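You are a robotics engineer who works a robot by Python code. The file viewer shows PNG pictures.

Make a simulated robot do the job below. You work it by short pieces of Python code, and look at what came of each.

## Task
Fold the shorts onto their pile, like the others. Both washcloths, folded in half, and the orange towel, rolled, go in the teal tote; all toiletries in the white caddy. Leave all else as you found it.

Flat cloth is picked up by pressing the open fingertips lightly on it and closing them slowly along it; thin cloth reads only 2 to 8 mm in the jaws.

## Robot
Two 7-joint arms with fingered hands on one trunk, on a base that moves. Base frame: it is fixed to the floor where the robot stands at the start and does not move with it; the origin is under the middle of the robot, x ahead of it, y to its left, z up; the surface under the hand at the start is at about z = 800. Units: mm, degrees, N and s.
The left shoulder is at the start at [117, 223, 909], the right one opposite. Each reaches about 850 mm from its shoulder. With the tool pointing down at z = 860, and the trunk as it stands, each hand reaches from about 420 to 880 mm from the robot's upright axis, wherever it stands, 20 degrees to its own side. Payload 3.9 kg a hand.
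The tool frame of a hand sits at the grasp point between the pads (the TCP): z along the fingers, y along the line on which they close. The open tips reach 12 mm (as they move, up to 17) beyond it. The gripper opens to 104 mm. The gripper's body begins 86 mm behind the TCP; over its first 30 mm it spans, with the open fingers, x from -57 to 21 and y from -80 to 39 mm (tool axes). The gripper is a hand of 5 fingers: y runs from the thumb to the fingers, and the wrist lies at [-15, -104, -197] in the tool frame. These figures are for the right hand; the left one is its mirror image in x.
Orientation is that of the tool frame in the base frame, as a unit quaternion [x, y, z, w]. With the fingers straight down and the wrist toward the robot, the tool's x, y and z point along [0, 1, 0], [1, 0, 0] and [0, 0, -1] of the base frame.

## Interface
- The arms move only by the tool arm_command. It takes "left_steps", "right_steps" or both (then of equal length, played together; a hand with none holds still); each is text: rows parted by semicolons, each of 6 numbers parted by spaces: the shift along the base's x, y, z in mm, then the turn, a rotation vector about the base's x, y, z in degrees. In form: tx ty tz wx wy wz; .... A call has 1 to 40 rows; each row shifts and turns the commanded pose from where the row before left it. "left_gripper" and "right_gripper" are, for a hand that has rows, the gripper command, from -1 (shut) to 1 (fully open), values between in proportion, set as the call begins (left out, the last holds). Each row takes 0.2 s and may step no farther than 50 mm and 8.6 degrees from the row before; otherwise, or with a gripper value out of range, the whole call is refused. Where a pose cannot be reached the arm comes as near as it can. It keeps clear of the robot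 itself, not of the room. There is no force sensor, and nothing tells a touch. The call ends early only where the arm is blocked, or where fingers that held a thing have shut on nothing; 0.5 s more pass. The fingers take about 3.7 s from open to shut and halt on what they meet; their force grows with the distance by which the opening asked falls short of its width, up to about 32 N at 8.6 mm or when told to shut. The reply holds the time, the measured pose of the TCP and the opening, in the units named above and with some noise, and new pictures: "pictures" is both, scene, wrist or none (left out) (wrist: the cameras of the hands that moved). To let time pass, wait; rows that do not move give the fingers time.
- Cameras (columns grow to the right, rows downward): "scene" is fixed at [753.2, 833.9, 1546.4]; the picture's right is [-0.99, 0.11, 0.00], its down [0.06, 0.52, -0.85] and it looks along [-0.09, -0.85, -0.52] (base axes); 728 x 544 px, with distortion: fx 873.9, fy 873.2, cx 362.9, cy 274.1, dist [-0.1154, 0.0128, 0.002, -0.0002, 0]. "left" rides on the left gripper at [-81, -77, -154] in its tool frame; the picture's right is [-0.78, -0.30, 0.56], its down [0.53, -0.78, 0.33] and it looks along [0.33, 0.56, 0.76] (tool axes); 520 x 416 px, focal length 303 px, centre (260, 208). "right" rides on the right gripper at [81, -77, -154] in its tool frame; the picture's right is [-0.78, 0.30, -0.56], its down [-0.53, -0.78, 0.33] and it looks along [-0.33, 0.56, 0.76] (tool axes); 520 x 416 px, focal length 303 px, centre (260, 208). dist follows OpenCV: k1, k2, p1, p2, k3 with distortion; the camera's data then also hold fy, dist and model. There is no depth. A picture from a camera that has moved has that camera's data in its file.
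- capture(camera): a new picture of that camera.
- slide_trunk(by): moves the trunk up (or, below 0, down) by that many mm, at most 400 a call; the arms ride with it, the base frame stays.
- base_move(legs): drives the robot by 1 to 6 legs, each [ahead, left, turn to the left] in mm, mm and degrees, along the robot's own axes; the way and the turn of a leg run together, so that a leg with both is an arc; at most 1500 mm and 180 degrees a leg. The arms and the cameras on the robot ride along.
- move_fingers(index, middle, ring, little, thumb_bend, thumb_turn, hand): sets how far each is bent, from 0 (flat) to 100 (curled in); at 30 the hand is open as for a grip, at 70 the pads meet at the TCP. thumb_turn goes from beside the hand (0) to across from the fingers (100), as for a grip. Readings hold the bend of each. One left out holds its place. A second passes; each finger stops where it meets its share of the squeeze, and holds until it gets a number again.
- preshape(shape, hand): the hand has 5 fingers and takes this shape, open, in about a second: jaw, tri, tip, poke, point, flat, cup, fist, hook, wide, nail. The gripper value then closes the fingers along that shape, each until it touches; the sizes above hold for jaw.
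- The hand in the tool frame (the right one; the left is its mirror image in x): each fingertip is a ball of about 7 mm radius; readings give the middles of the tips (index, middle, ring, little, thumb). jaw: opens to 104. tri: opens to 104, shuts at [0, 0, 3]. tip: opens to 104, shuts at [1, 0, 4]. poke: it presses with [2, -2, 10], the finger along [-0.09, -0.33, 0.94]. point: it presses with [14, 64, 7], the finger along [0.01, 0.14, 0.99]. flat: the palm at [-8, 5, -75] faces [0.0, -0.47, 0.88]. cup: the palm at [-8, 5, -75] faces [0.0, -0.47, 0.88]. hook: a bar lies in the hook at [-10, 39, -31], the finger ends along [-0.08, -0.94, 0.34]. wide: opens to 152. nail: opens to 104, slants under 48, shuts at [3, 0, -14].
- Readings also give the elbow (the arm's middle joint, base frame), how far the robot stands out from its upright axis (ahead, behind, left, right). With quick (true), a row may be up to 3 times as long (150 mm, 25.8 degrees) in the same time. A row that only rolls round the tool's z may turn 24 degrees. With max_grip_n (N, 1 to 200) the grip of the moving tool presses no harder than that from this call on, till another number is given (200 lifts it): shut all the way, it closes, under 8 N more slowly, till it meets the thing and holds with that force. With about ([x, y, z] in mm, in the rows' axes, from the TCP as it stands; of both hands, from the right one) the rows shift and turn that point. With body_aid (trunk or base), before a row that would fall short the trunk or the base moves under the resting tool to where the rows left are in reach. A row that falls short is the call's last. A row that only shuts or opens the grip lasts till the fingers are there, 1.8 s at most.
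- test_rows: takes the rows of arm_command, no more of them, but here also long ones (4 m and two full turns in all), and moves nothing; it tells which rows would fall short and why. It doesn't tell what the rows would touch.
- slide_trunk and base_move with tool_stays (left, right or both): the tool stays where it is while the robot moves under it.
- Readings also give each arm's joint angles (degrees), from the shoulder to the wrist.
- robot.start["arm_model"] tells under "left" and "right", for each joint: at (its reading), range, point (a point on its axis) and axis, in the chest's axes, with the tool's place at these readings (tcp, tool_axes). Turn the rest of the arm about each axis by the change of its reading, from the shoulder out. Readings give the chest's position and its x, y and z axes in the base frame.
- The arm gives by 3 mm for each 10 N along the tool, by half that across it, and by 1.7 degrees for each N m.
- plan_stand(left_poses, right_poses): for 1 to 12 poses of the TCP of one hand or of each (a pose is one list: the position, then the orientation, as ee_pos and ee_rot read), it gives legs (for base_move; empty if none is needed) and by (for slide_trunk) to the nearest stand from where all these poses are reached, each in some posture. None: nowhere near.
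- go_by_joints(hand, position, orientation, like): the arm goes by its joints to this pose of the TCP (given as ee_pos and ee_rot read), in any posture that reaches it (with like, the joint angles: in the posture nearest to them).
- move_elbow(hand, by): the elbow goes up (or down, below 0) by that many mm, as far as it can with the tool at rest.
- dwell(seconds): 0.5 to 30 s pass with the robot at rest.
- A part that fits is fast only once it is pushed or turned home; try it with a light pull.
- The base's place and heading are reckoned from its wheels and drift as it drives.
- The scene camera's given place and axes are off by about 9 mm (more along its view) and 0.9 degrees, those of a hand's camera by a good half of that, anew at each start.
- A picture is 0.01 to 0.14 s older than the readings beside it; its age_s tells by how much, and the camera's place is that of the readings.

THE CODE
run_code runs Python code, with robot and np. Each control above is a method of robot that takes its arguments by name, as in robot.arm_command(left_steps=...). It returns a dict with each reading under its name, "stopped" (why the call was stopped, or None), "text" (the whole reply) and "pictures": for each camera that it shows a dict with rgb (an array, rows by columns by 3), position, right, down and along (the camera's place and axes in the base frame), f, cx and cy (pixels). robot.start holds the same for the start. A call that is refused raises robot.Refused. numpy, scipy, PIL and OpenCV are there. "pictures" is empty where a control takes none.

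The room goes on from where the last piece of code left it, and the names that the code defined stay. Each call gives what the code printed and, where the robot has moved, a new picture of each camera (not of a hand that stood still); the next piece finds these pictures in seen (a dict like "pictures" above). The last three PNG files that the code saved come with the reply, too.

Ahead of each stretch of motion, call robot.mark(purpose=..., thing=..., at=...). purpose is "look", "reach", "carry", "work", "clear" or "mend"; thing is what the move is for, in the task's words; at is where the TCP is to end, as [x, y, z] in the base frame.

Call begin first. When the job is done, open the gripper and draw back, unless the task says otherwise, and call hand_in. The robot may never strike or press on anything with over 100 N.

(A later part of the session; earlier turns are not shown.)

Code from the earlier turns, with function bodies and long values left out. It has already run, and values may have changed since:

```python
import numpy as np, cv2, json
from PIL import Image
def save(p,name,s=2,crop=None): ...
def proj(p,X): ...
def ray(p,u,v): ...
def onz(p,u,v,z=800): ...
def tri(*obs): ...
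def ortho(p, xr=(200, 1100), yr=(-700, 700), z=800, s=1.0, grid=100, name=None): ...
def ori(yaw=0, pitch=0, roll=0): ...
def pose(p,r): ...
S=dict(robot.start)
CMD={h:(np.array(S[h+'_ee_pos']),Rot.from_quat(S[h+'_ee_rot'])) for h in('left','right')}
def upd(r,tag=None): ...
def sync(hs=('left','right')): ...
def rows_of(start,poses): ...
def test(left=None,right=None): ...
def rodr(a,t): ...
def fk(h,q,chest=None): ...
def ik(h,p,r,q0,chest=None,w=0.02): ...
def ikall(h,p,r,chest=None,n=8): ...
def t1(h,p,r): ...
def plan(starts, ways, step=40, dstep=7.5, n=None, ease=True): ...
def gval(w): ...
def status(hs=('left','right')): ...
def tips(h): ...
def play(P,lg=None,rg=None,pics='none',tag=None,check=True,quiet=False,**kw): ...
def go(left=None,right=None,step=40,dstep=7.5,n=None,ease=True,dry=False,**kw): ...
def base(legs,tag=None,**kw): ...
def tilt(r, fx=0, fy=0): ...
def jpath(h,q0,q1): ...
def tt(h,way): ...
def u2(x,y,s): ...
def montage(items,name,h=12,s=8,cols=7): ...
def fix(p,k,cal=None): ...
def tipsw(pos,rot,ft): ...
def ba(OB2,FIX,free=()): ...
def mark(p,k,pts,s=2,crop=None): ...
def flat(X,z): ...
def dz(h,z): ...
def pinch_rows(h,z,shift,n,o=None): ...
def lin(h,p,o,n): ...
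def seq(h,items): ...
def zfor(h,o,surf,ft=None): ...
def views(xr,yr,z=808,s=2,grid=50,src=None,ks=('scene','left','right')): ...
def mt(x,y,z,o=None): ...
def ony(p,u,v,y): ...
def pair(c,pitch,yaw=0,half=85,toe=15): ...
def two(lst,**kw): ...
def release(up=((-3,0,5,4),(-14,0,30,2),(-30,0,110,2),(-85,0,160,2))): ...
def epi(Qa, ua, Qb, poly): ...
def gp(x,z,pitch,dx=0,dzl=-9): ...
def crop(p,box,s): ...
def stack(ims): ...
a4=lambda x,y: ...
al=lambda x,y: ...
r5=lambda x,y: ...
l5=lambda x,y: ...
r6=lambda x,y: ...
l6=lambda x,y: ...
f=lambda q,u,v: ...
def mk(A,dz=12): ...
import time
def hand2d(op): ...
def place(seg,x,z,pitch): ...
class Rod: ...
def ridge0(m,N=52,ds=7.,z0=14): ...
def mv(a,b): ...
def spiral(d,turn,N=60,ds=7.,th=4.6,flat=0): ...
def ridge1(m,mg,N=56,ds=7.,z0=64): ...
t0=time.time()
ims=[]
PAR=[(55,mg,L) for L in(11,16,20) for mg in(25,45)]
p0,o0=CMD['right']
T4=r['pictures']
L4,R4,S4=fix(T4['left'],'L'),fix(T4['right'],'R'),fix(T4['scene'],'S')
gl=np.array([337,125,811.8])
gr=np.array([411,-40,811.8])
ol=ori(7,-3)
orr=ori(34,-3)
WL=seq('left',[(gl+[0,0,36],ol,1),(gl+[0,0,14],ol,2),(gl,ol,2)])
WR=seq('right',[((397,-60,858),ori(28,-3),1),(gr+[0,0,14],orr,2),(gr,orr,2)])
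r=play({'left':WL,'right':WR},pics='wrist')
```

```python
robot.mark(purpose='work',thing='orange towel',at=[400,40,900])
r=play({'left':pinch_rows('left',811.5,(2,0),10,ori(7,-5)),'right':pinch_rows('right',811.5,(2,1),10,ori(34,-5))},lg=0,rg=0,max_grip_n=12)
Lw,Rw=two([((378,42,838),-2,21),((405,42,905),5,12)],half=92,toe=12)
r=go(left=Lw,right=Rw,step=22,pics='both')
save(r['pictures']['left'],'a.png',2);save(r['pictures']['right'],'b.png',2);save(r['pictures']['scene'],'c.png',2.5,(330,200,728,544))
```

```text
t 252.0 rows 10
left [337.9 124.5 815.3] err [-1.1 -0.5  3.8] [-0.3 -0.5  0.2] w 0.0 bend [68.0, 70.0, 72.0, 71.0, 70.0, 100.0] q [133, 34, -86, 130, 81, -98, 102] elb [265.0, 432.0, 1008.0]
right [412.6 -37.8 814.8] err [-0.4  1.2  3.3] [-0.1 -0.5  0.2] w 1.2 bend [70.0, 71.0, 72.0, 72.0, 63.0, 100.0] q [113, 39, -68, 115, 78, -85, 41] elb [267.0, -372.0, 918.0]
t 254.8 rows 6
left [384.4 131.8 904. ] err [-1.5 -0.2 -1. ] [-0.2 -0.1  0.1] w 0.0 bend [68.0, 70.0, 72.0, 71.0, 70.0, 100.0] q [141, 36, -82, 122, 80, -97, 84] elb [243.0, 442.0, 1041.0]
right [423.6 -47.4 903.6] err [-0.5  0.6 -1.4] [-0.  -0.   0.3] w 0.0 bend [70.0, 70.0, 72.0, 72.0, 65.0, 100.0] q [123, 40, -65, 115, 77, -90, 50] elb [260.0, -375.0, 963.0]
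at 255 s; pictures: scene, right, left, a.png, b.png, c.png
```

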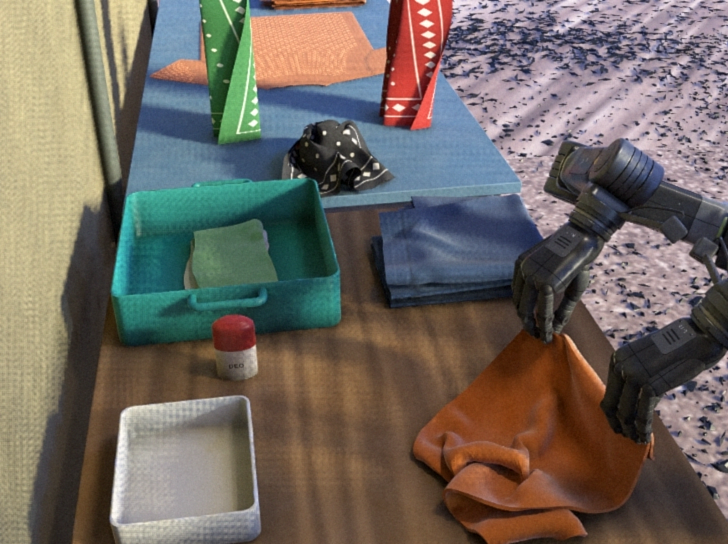

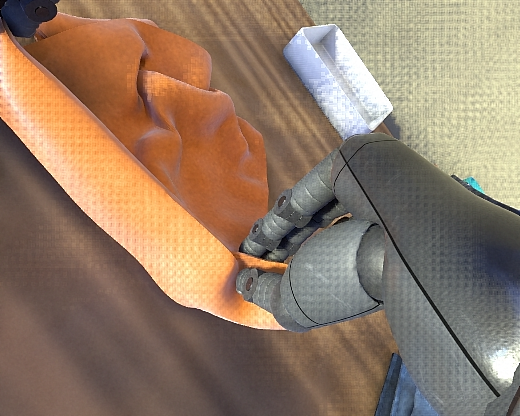

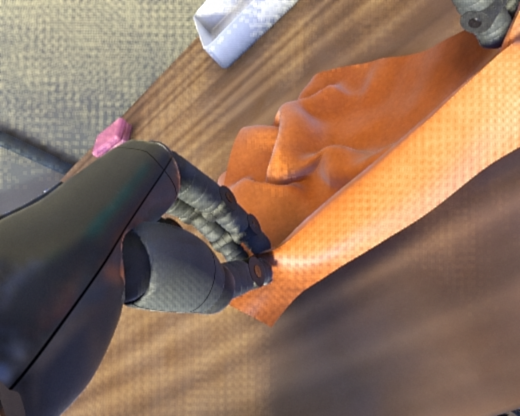

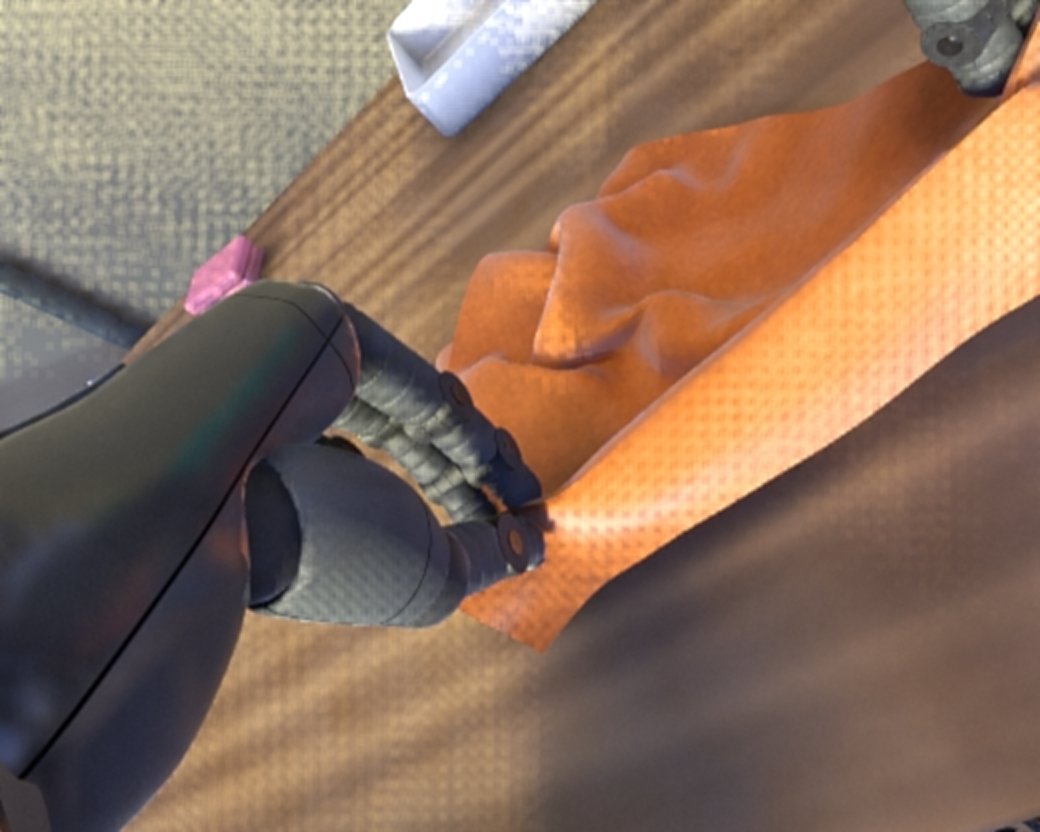

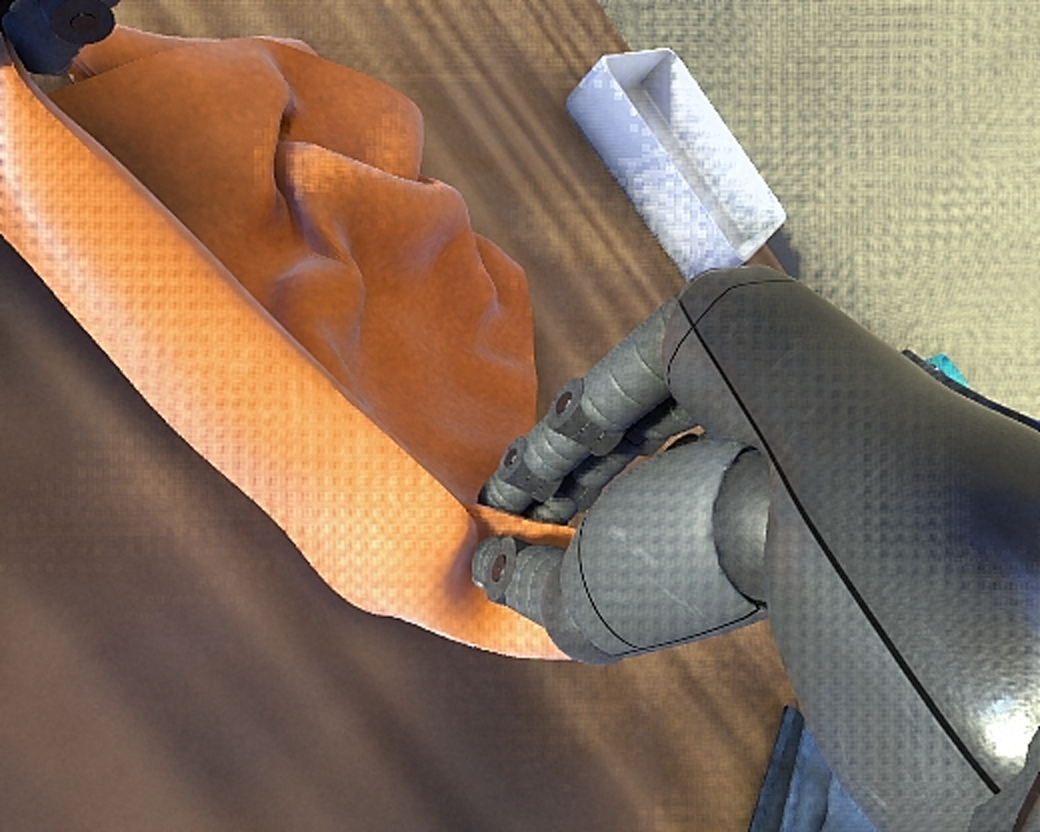

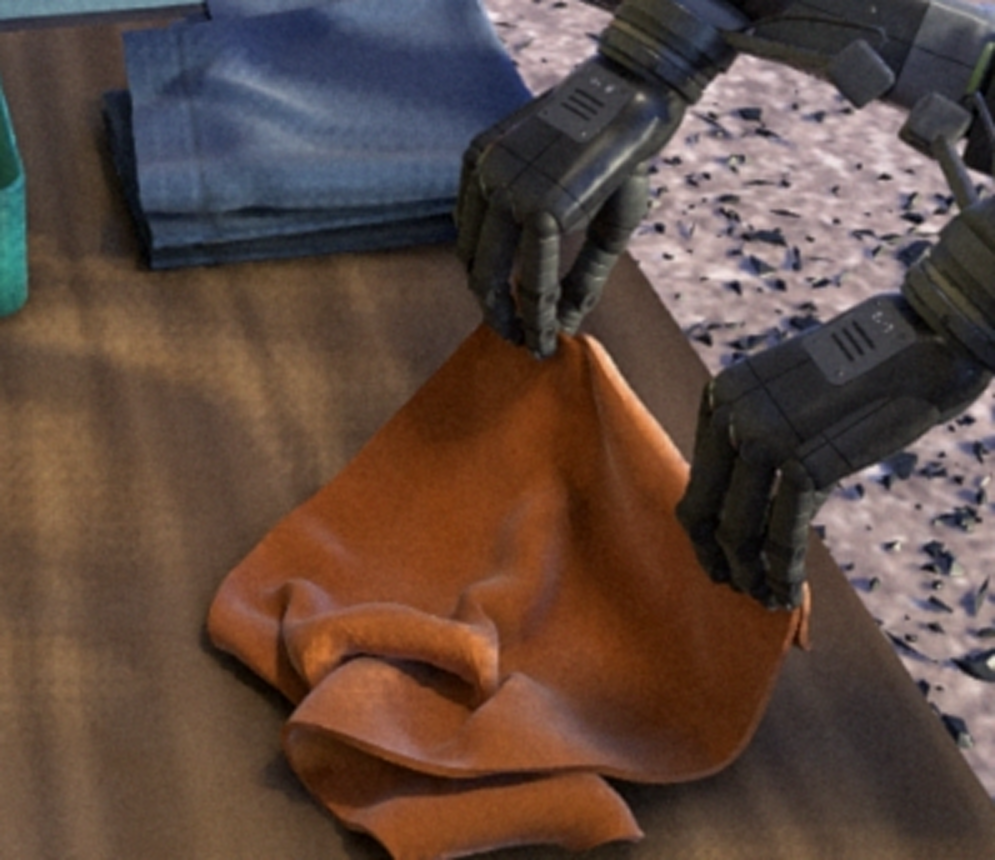

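```python
Lw,Rw=two([((425,40,1020),16,5),((420,34,1170),28,0),((385,30,1290),38,0)],half=96,toe=10)
go(left=Lw,right=Rw,dry=True)
robot.mark(purpose='carry',thing='orange towel',at=[385,30,1290])
r=go(left=Lw,right=Rw,step=32,pics='both');T5=r['pictures']
save(T5['scene'],'c.png',2.2,(380,0,728,544))
```

```text
every row is in reach
left fingertips at the last pose, as now bent (base frame): [[392.0, 118.0, 1290.0], [393.0, 135.0, 1292.0], [388.0, 153.0, 1292.0], [384.0, 168.0, 1305.0], [381.0, 126.0, 1282.0]]
right fingertips at the last pose, as now bent (base frame): [[388.0, -60.0, 1288.0], [392.0, -76.0, 1289.0], [388.0, -93.0, 1293.0], [384.0, -107.0, 1305.0], [375.0, -69.0, 1279.0]]
t 258.9 rows 14
left [ 383.3  125.5 1289.9] err [-1.7 -0.5 -0.1] [-0.2  0.2 -0.1] w 0.0 bend [66.0, 70.0, 72.0, 71.0, 70.0, 100.0] q [166, 21, -63, 76, 70, -98, 40] elb [179.0, 366.0, 1163.9]
right [ 383.4  -66.  1289.6] err [-1.6  0.  -0.4] [ 0.  -0.1 -0. ] w 0.0 bend [70.0, 70.0, 72.0, 72.0, 66.0, 100.0] q [163, 23, -58, 78, 67, -101, 38] elb [189.0, -292.0, 1152.0]
at 260 s; pictures: scene, right, left, c.png
```

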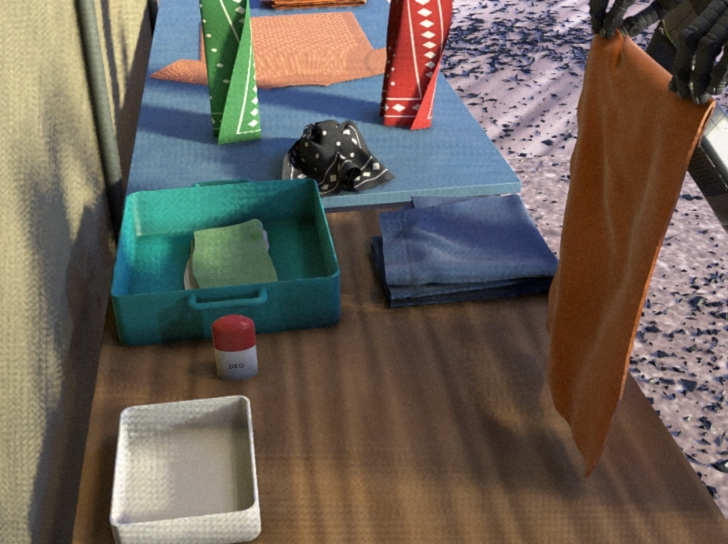

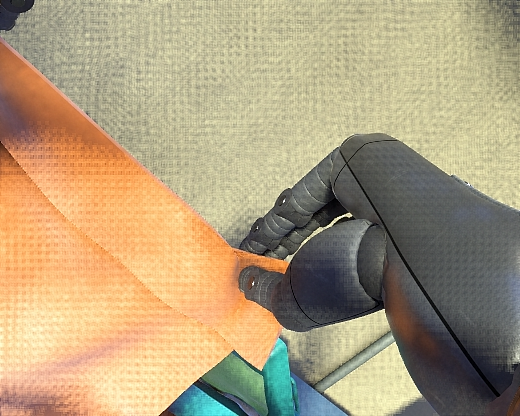

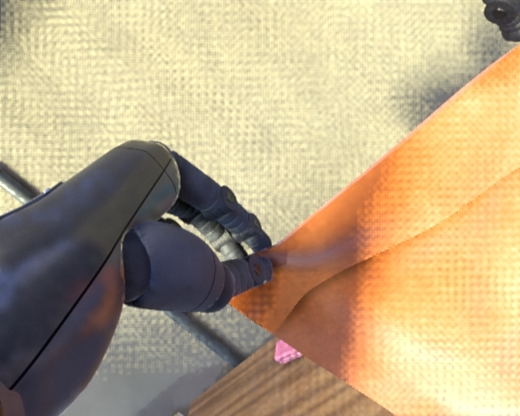

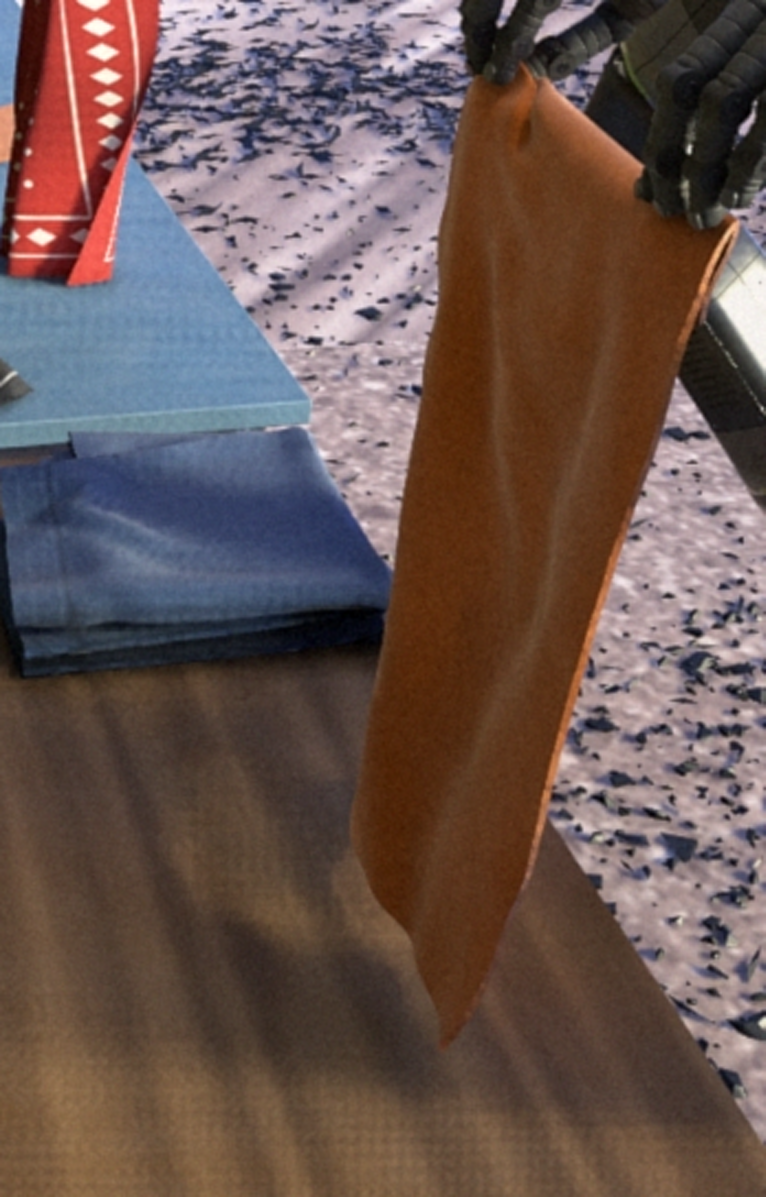

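```python
ps=robot.capture(camera='scene')['pictures']['scene'];S5=fix(ps,'S');save(ps,'a.png',4,(520,300,700,520))
S5_=fix(T5['scene'],'S')
for y in(150,165,180):print(y,ony(S5_,587,477,y).round(),ony(S5_,714,102,y).round())
L5,R5=fix(T5['left'],'L'),fix(T5['right'],'R')
save(T5['left'],'b.png',2);save(T5['right'],'c.png',2)
def onx(p,u,v,x):
    o,d=ray(p,u,v);return o+d*(x-o[0])/d[0]
print([onx(L5,u,v,378).round() for u,v in[(276,335),(228,303),(310,288),(400,245),(519,166)]])
print([onx(R5,u,v,378).round() for u,v in[(262,371),(283,331),(190,318),(100,243),(2,145)]])
```

```text
150 [420. 150. 827.] [ 361.  150. 1281.]
165 [427. 165. 843.] [ 369.  165. 1287.]
180 [435. 180. 859.] [ 378.  180. 1292.]
[array([ 378.,  152., 1240.]), array([ 378.,  156., 1280.]), array([ 378.,  112., 1252.]), array([ 378.,   54., 1236.]), array([ 378.,  -20., 1230.])]
[array([ 378., -126., 1231.]), array([ 378., -112., 1264.]), array([ 378.,  -63., 1229.]), array([ 378.,    8., 1233.]), array([ 378.,   76., 1244.])]
at 263 s; pictures: a.png, b.png, c.png
```

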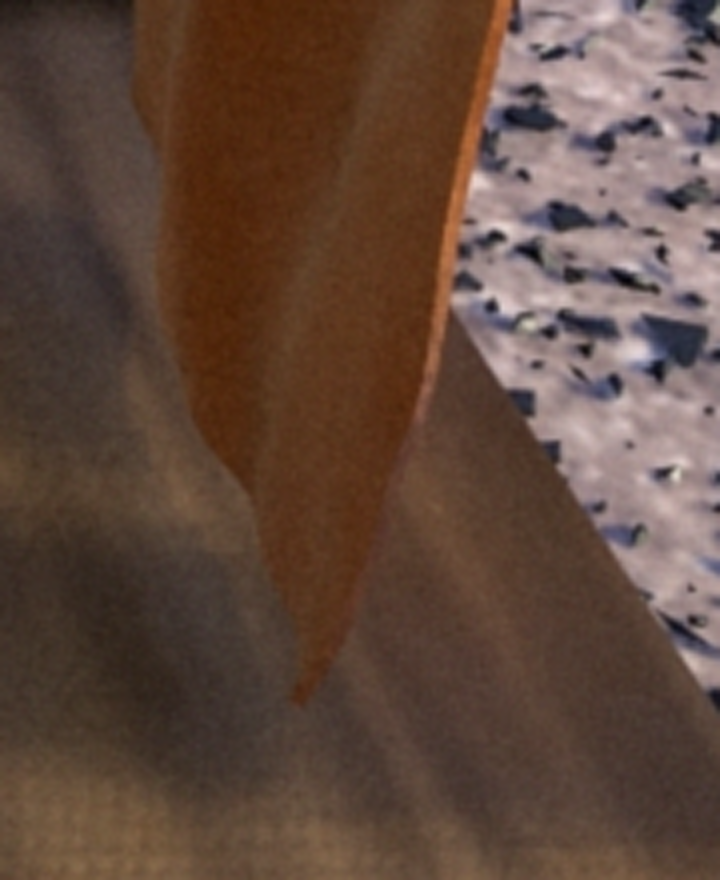

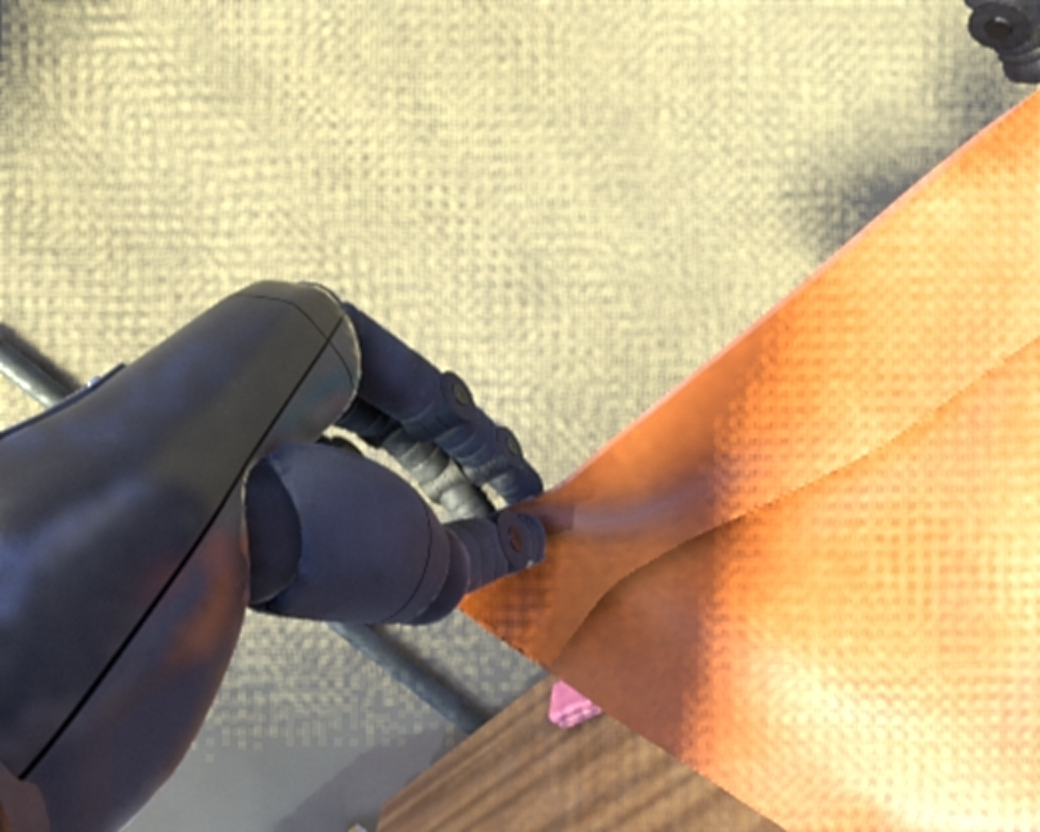

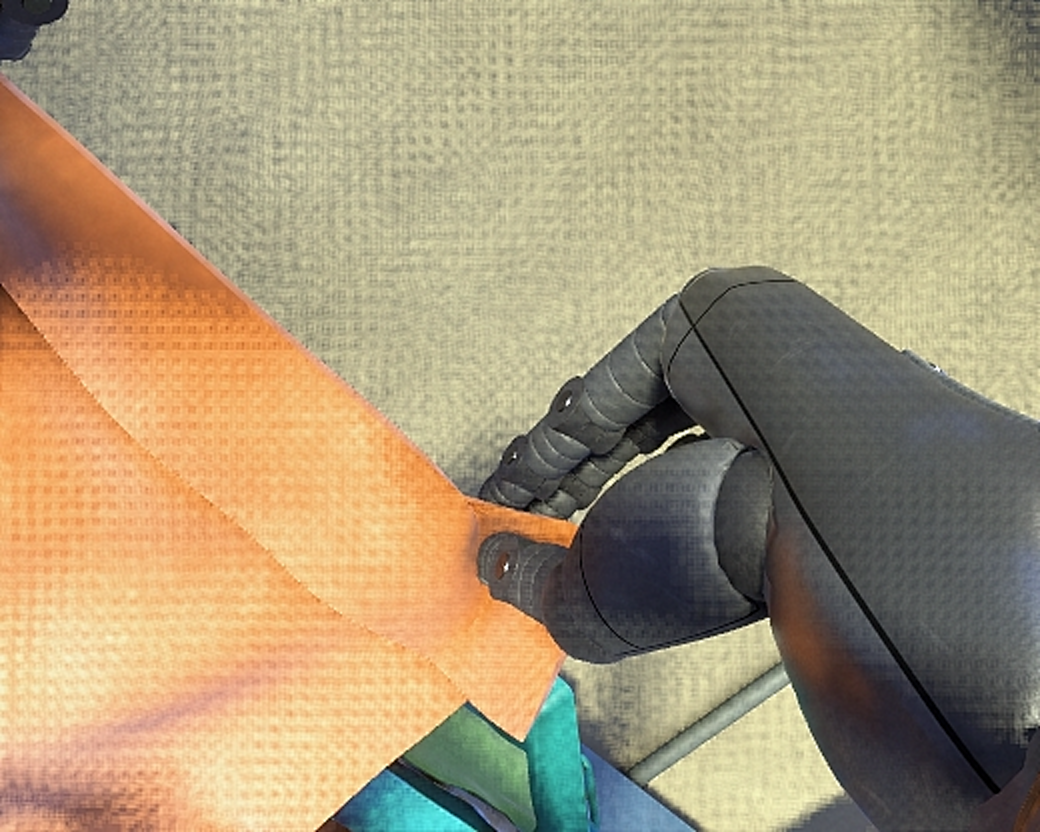

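```python
t0=time.time();ims=[]
PAR=[(36,mg,L) for L in(10,13,17) for mg in(28,42)]
def ridge2(mg,N=56,ds=7.,z0=74):
    pts=np.array([[-500,2.25],[-25,2.25],[-8,8],[2.4,25],[2.4,z0+6],[3.5,z0+11],[-3.5,z0+11],[-2.4,z0+6],[-2.4,z0-5],[-5,z0-5-mg]])[::-1]
    c=np.r_[0,np.cumsum(np.linalg.norm(np.diff(pts,axis=0),axis=1))];u=np.arange(N)*ds
    return np.stack([np.interp(u,c,pts[:,0]),np.interp(u,c,pts[:,1])],-1)[::-1]
for K in ([(0,78,0,9),(0,78,0,7),(8,66,38,7),(-14,54,38,7),(-34,27,38,7),(-38,32,38,24),(-48,55,38,24)],
          [(0,78,0,9),(0,78,0,7),(18,55,38,7),(8,38,38,7),(-18,26,38,7),(-22,31,38,24),(-32,55,38,24)]):
    R=Rod([ridge2(mg) for m,mg,L in PAR],[L for m,mg,L in PAR],.6,.35)
    for a,b in zip(K,K[1:]): R.run(.45,mv(a,b))
    R.run(.6);print(R.turn());R.log=R.log[1:];R.show('a.png',xr=(-90,60),h=80);ims.append(np.array(Image.open('a.png')))
Image.fromarray(np.vstack(ims)).save('a.png');print(time.time()-t0)
Lw,Rw=two([((326,30,1268),30),((376,30,1238),32),((475,30,1142),32),((610,30,1007),33),((738,30,880),36)],half=96,toe=10)
P=go(left=Lw,right=Rw,dry=True)
for h in('left','right'):
    q,e=ik(h,*{'left':Lw,'right':Rw}[h][-1],np.array(S[h+'_joint angles'],float));print(q.round(),e,fk(h,q)[2].round())
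```

```text
[360. 180. 355. 360. 201. 360.]
[180. 180. 180. 180. 193. 206.]
16.349855661392212
every row is in reach
left fingertips at the last pose, as now bent (base frame): [[746.0, 117.0, 880.0], [746.0, 135.0, 881.0], [741.0, 153.0, 882.0], [737.0, 168.0, 895.0], [734.0, 126.0, 873.0]]
right fingertips at the last pose, as now bent (base frame): [[742.0, -60.0, 878.0], [746.0, -76.0, 879.0], [741.0, -93.0, 883.0], [738.0, -107.0, 895.0], [729.0, -70.0, 870.0]]
[116.  19. -81.  64.  34. -47.  51.] 0.010060552109417899 [[  1. 196. 907.]
 [  1. 266. 907.]
 [ 93. 298. 912.]
 [316. 355. 928.]
 [397. 302. 944.]
 [541. 159. 981.]
 [593. 153. 964.]]
[113.  22. -76.  66.  33. -48.  46.] 0.009836464237370989 [[   2. -111.  907.]
 [   2. -180.  907.]
 [  93. -217.  907.]
 [ 312. -286.  913.]
 [ 395. -236.  933.]
 [ 541.  -99.  981.]
 [ 593.  -93.  964.]]
at 263 s; pictures: scene, a.png
```

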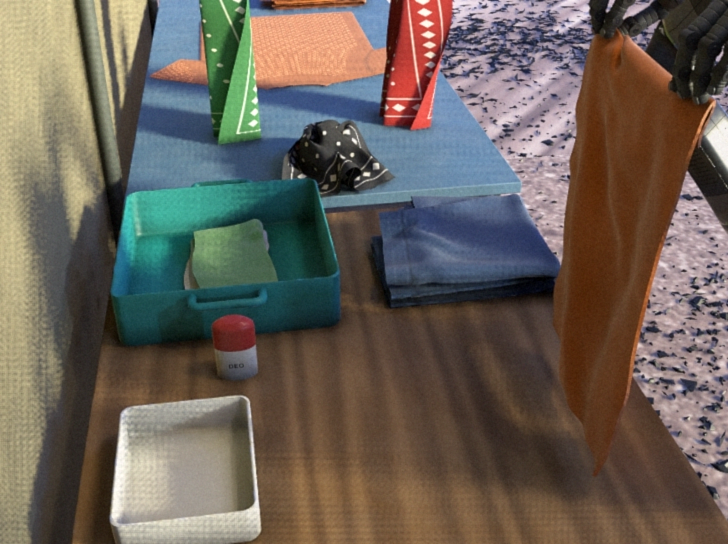

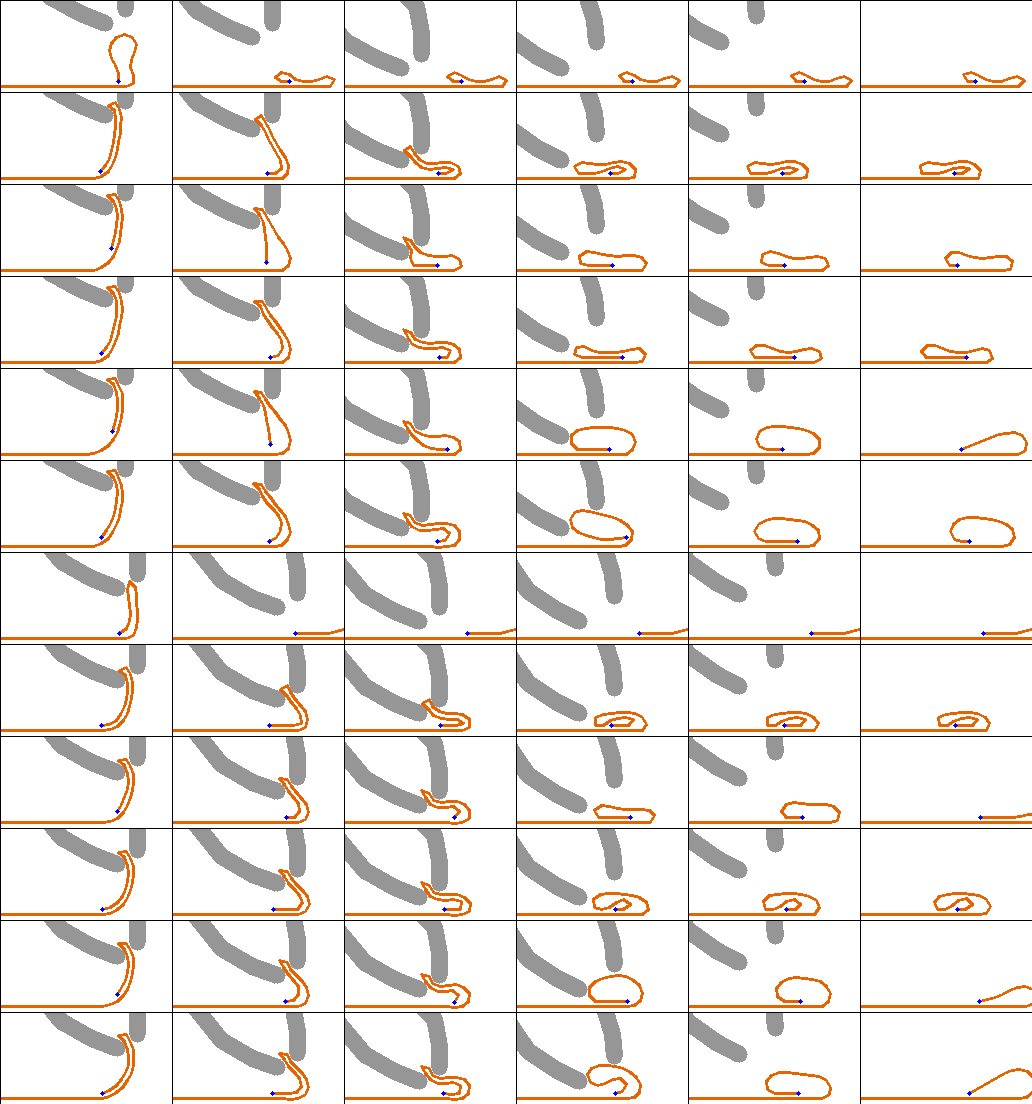

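```python
print(S['trunk travel left (down, up)'])
Lw,Rw=two([((326,34,1268),30),((376,36,1238),31),((475,38,1142),30),((610,38,1007),29),((672,38,945),29)],half=96,toe=10)
robot.mark(purpose='work',thing='orange towel',at=[740,38,875])
r=go(left=Lw,right=Rw,step=27,pics='both');T6=r['pictures']
save(T6['scene'],'c.png',2.5,(280,180,728,544))
```

```text
[-58.0, 333.0]
t 267.5 rows 21
left [670.5 134.1 944.5] err [-1.5  0.1 -0.5] [ 0.3 -0.   0. ] w 0.0 bend [66.0, 70.0, 72.0, 71.0, 70.0, 100.0] q [124, 25, -78, 77, 48, -63, 46] elb [299.0, 387.0, 972.0]
right [670.9 -57.5 944.3] err [-1.1  0.5 -0.7] [-0.2 -0.1  0.1] w 0.0 bend [70.0, 70.0, 72.0, 72.0, 66.0, 100.0] q [122, 26, -74, 78, 46, -64, 44] elb [300.0, -306.0, 962.0]
at 268 s; pictures: scene, right, left, c.png
```

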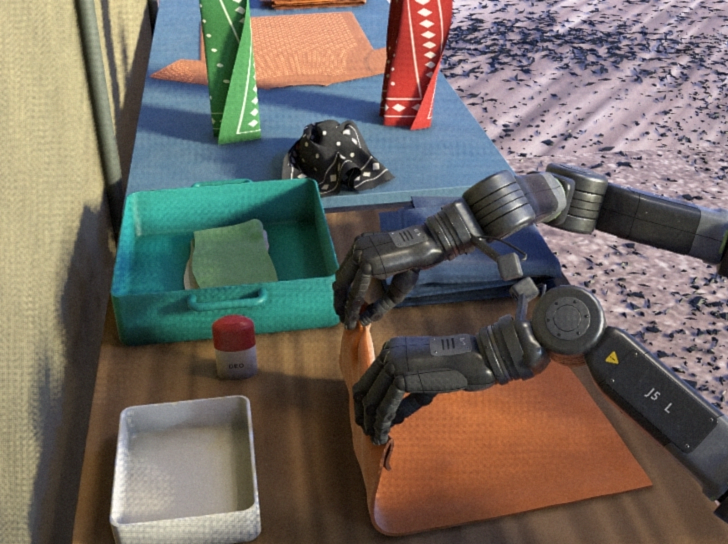

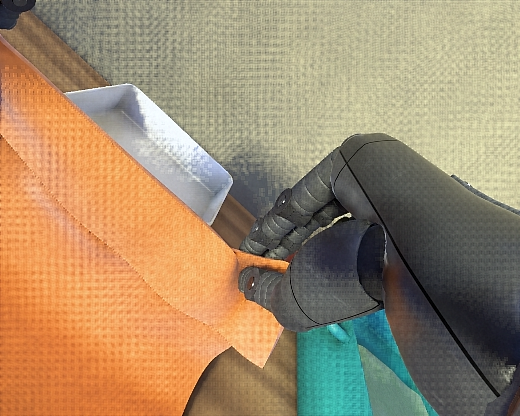

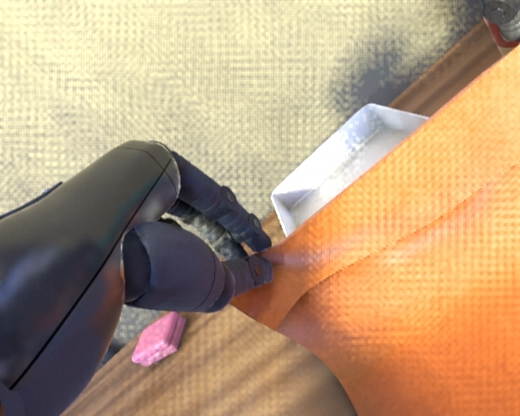

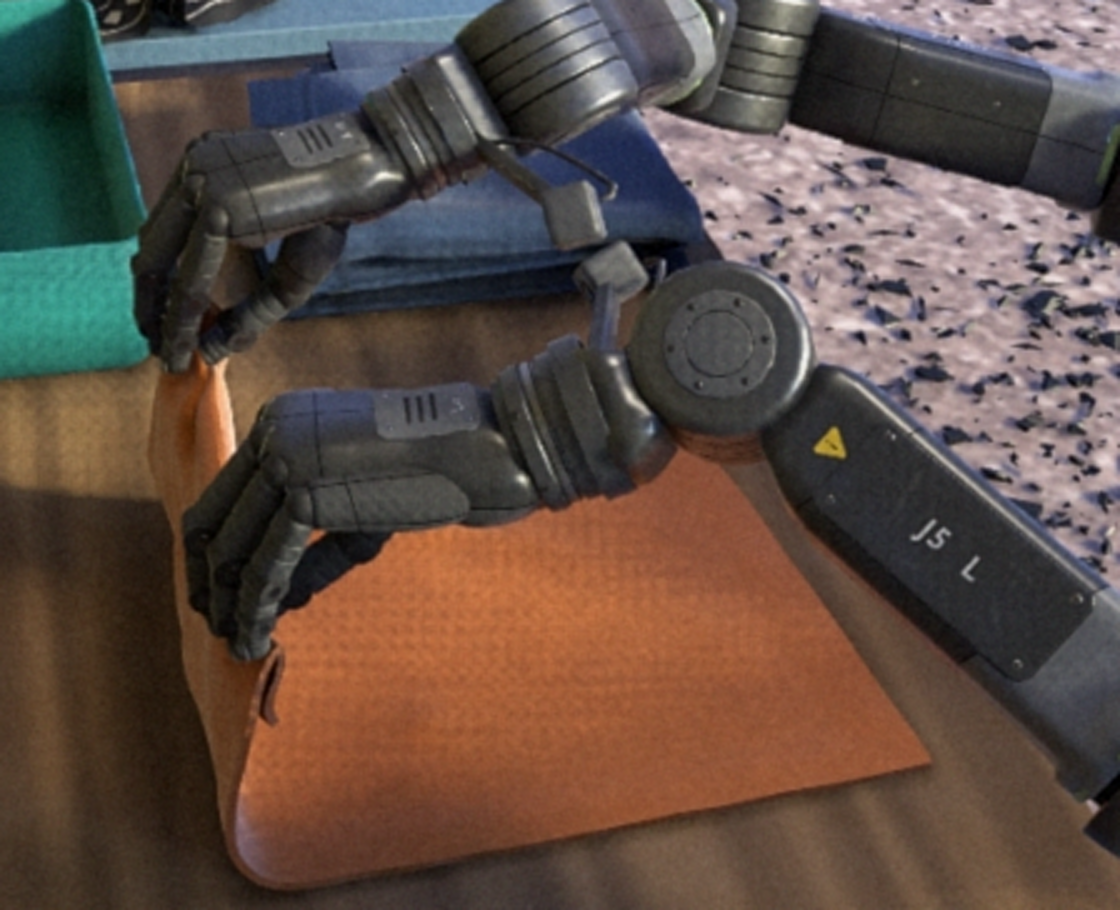

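```python
S6=fix(T6['scene'],'S');save(T6['scene'],'b.png',7,(340,420,460,544))
c2=lambda u,v:(280+u/2.5,180+v/2.5)
print([onz(S6,*c2(*u),802).round() for u in[(930,763),(600,823),(400,865),(320,882),(720,470)]])
ye=onz(S6,*c2(330,881),802)[1]
E=np.array([ony(S6,*c2(*u),ye)[[0,2]] for u in[(400,865),(340,879),(300,886),(275,887),(252,879),(237,862),(229,835),(231,800),(241,760),(255,705),(270,660),(279,648),(281,670),(268,700),(274,722)]]);print(ye,E.round())
pin=np.array([0,145.])
def jinit(N=60,ds=7.):
    pts=np.array([[0,145],[2,25],[-8,8],[-25,2.25],[-500,2.25]]);c=np.r_[0,np.cumsum(np.linalg.norm(np.diff(pts,axis=0),axis=1))];u=np.arange(N)*ds
    return np.stack([np.interp(u,c,pts[:,0]),np.interp(u,c,pts[:,1])],-1)[::-1]
Image.fromarray(mark(T6['scene'],'S',list(tips('left'))+list(tips('right')),s=3,crop=(320,260,480,480))).save('a.png')
```

```text
[array([336., 150., 802.]), array([502., 166., 802.]), array([597., 179., 802.]), array([634., 185., 802.]), array([368., -82., 802.])]
184.49011895273816 [[599. 808.]
 [625. 803.]
 [643. 801.]
 [655. 801.]
 [665. 808.]
 [672. 820.]
 [675. 837.]
 [674. 859.]
 [670. 882.]
 [664. 914.]
 [658. 938.]
 [654. 944.]
 [653. 932.]
 [659. 916.]
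 [656. 903.]]
at 268 s; pictures: b.png, a.png
```

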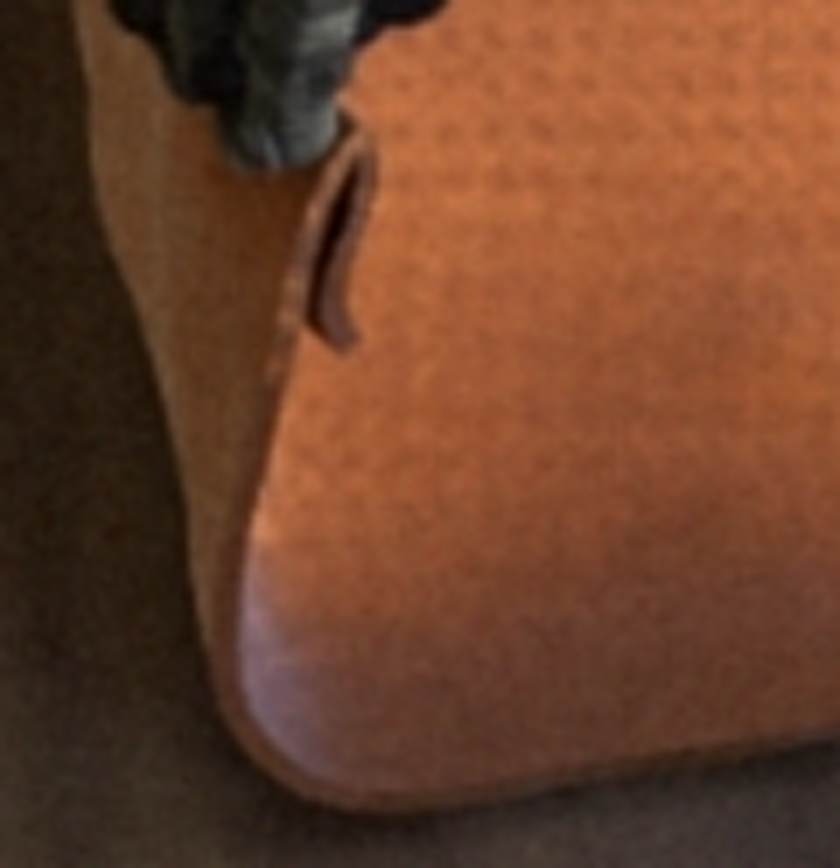

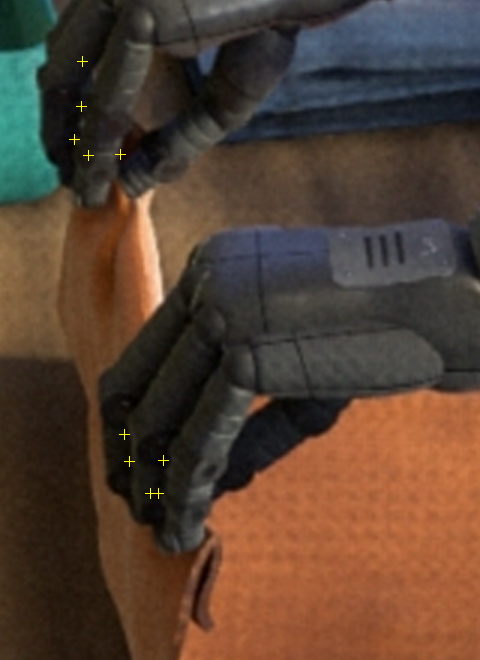

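```python
Lw,Rw=two([((715,42,905),30,2),((742,45,880),30,4),((728,44,866),30,7)],half=96,toe=10)
r=go(left=Lw,right=Rw,step=18,pics='both');T7=r['pictures']
save(T7['scene'],'c.png',4,(270,310,470,544));save(T7['left'],'a.png',2);save(T7['right'],'b.png',2)
```

```text
t 270.7 rows 8
left [715.8 139.2 865.6] err [-0.5 -0.1 -0.4] [-0.2 -0.2  0. ] w 0.0 bend [66.0, 70.0, 72.0, 71.0, 70.0, 100.0] q [117, 20, -82, 70, 35, -59, 56] elb [313.0, 362.0, 933.0]
right [738.3 -50.6 865.7] err [-1.4  0.7 -0.3] [ 0.1  0.  -0. ] w 0.0 bend [70.0, 70.0, 72.0, 72.0, 66.0, 100.0] q [114, 21, -74, 61, 48, -46, 32] elb [315.0, -278.0, 917.0]
at 271 s; pictures: scene, right, left, c.png, a.png, b.png
```

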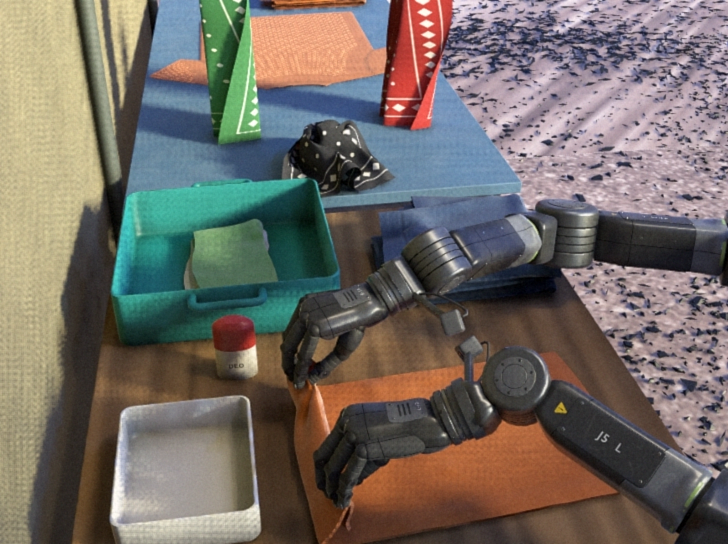

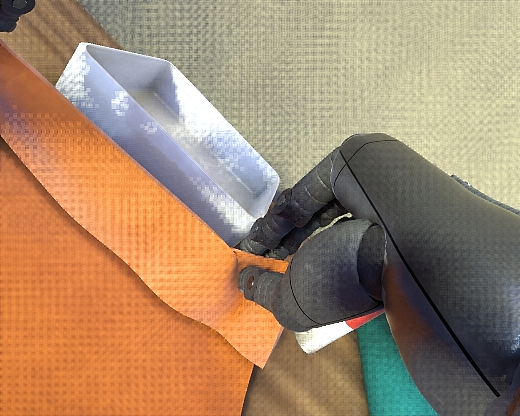

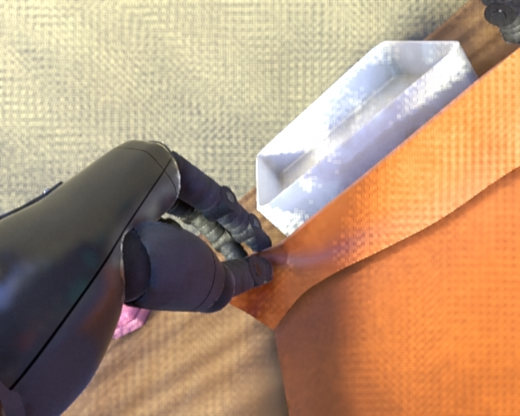

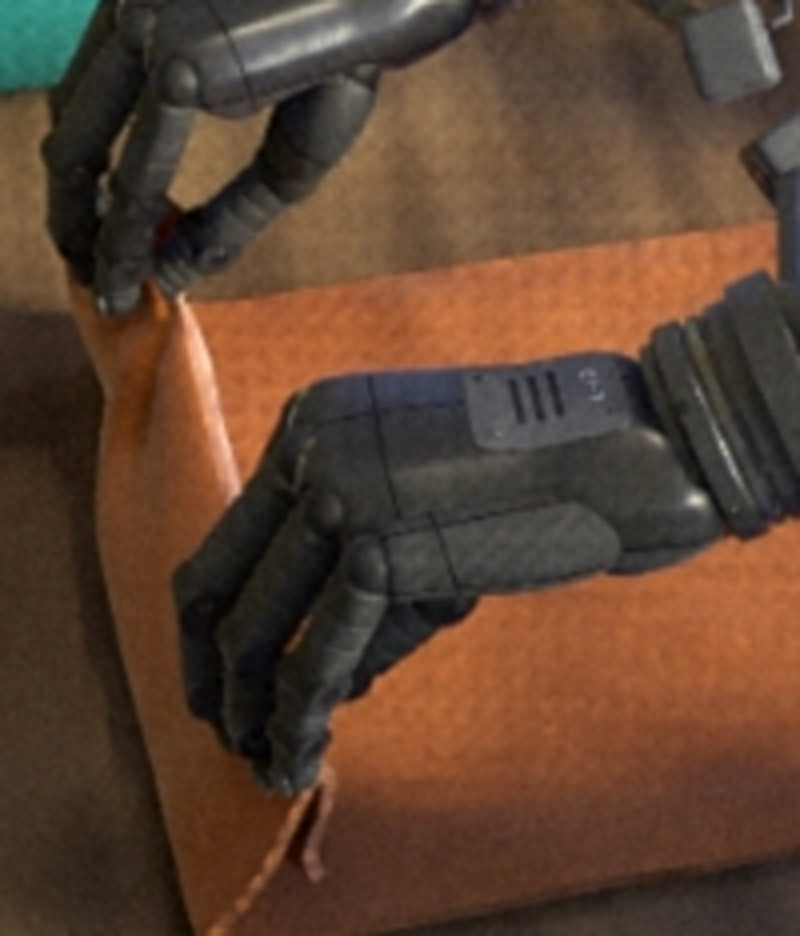

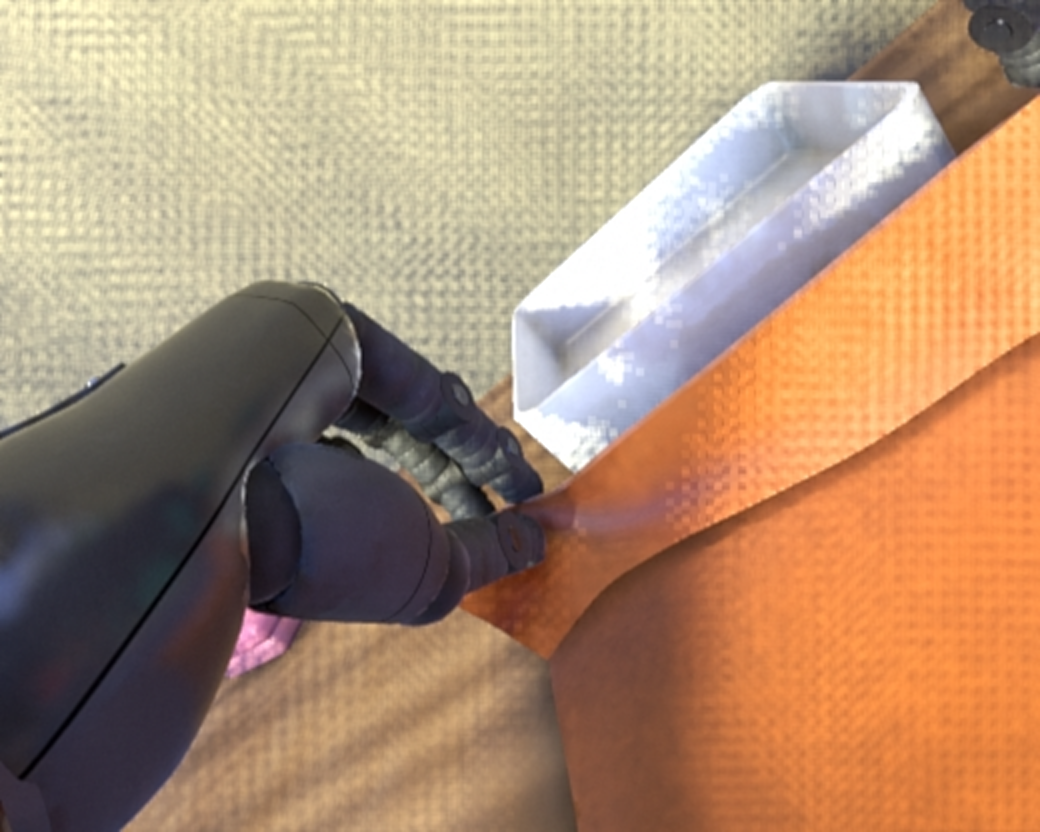

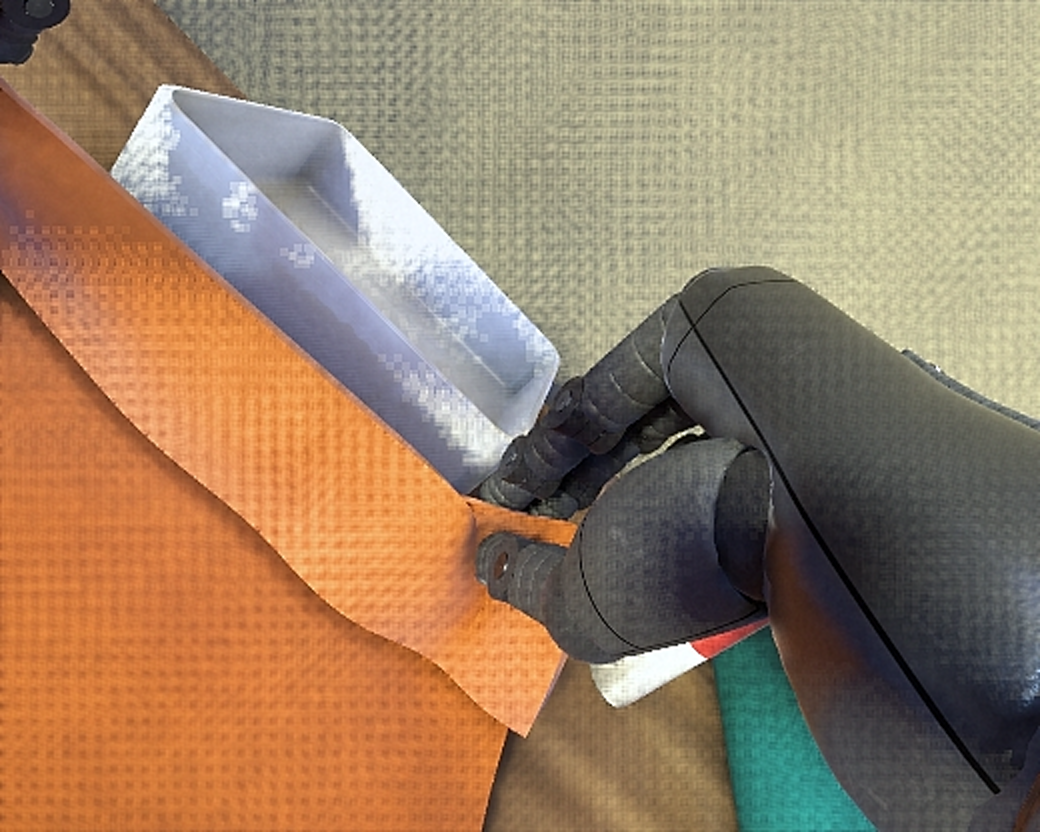

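```python
L7,R7=fix(T7['left'],'L'),fix(T7['right'],'R')
eR=np.array([(0,270),(60,340),(130,422),(220,497),(330,603),(420,655),(470,705),(527,738)])/2
for u in[(700,535),(800,487),(880,440),(960,385),(1035,338)]:print(epi(L7,np.array(u)/2,R7,eR))
fR=np.array([(0,85),(110,178),(250,305),(350,390),(468,497)])/2
for u in[(700,370),(850,245),(1000,128)]:print('fold',epi(L7,np.array(u)/2,R7,fR))
print('caddy',tri((L7,514/2,412/2),(R7,166/2,86/2)),tri((L7,918/2,86/2),(R7,512/2,433/2)))
print([onz(L7,u/2,v/2,803).round() for u,v in[(551,680),(575,825)]],[onz(R7,u/2,v/2,803).round() for u,v in[(505,735),(487,825)]])
```

```text
(array([731.3, 104.2, 803.3]), 0.0, array([  6., 142.]))
(array([733.3,  68.2, 795.1]), 0.0, array([ 50., 193.]))
(array([735.4,  39.5, 791.6]), 0.0, array([ 84., 227.]))
(array([736.7,  11.6, 791.5]), 0.0, array([117., 256.]))
(array([734.4, -10.7, 793.2]), 0.0, array([142., 279.]))
fold (array([716. ,  65.2, 864.5]), 0.0, array([ 87., 118.]))
fold (array([757. ,  10.1, 843.7]), 0.0, array([179., 199.]))
fold (array([767.2, -41.6, 839.1]), 0.8, array([234., 248.]))
caddy (array([807.8, 146.5, 852.3]), [1.3, 1.3]) (array([789.3, -37.9, 858.4]), [1.8, 1.8])
[array([711., 177., 803.]), array([661., 171., 803.])] [array([ 734., -107.,  803.]), array([ 703., -109.,  803.])]
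at 271 s; pictures: none, as the robot has not moved
```

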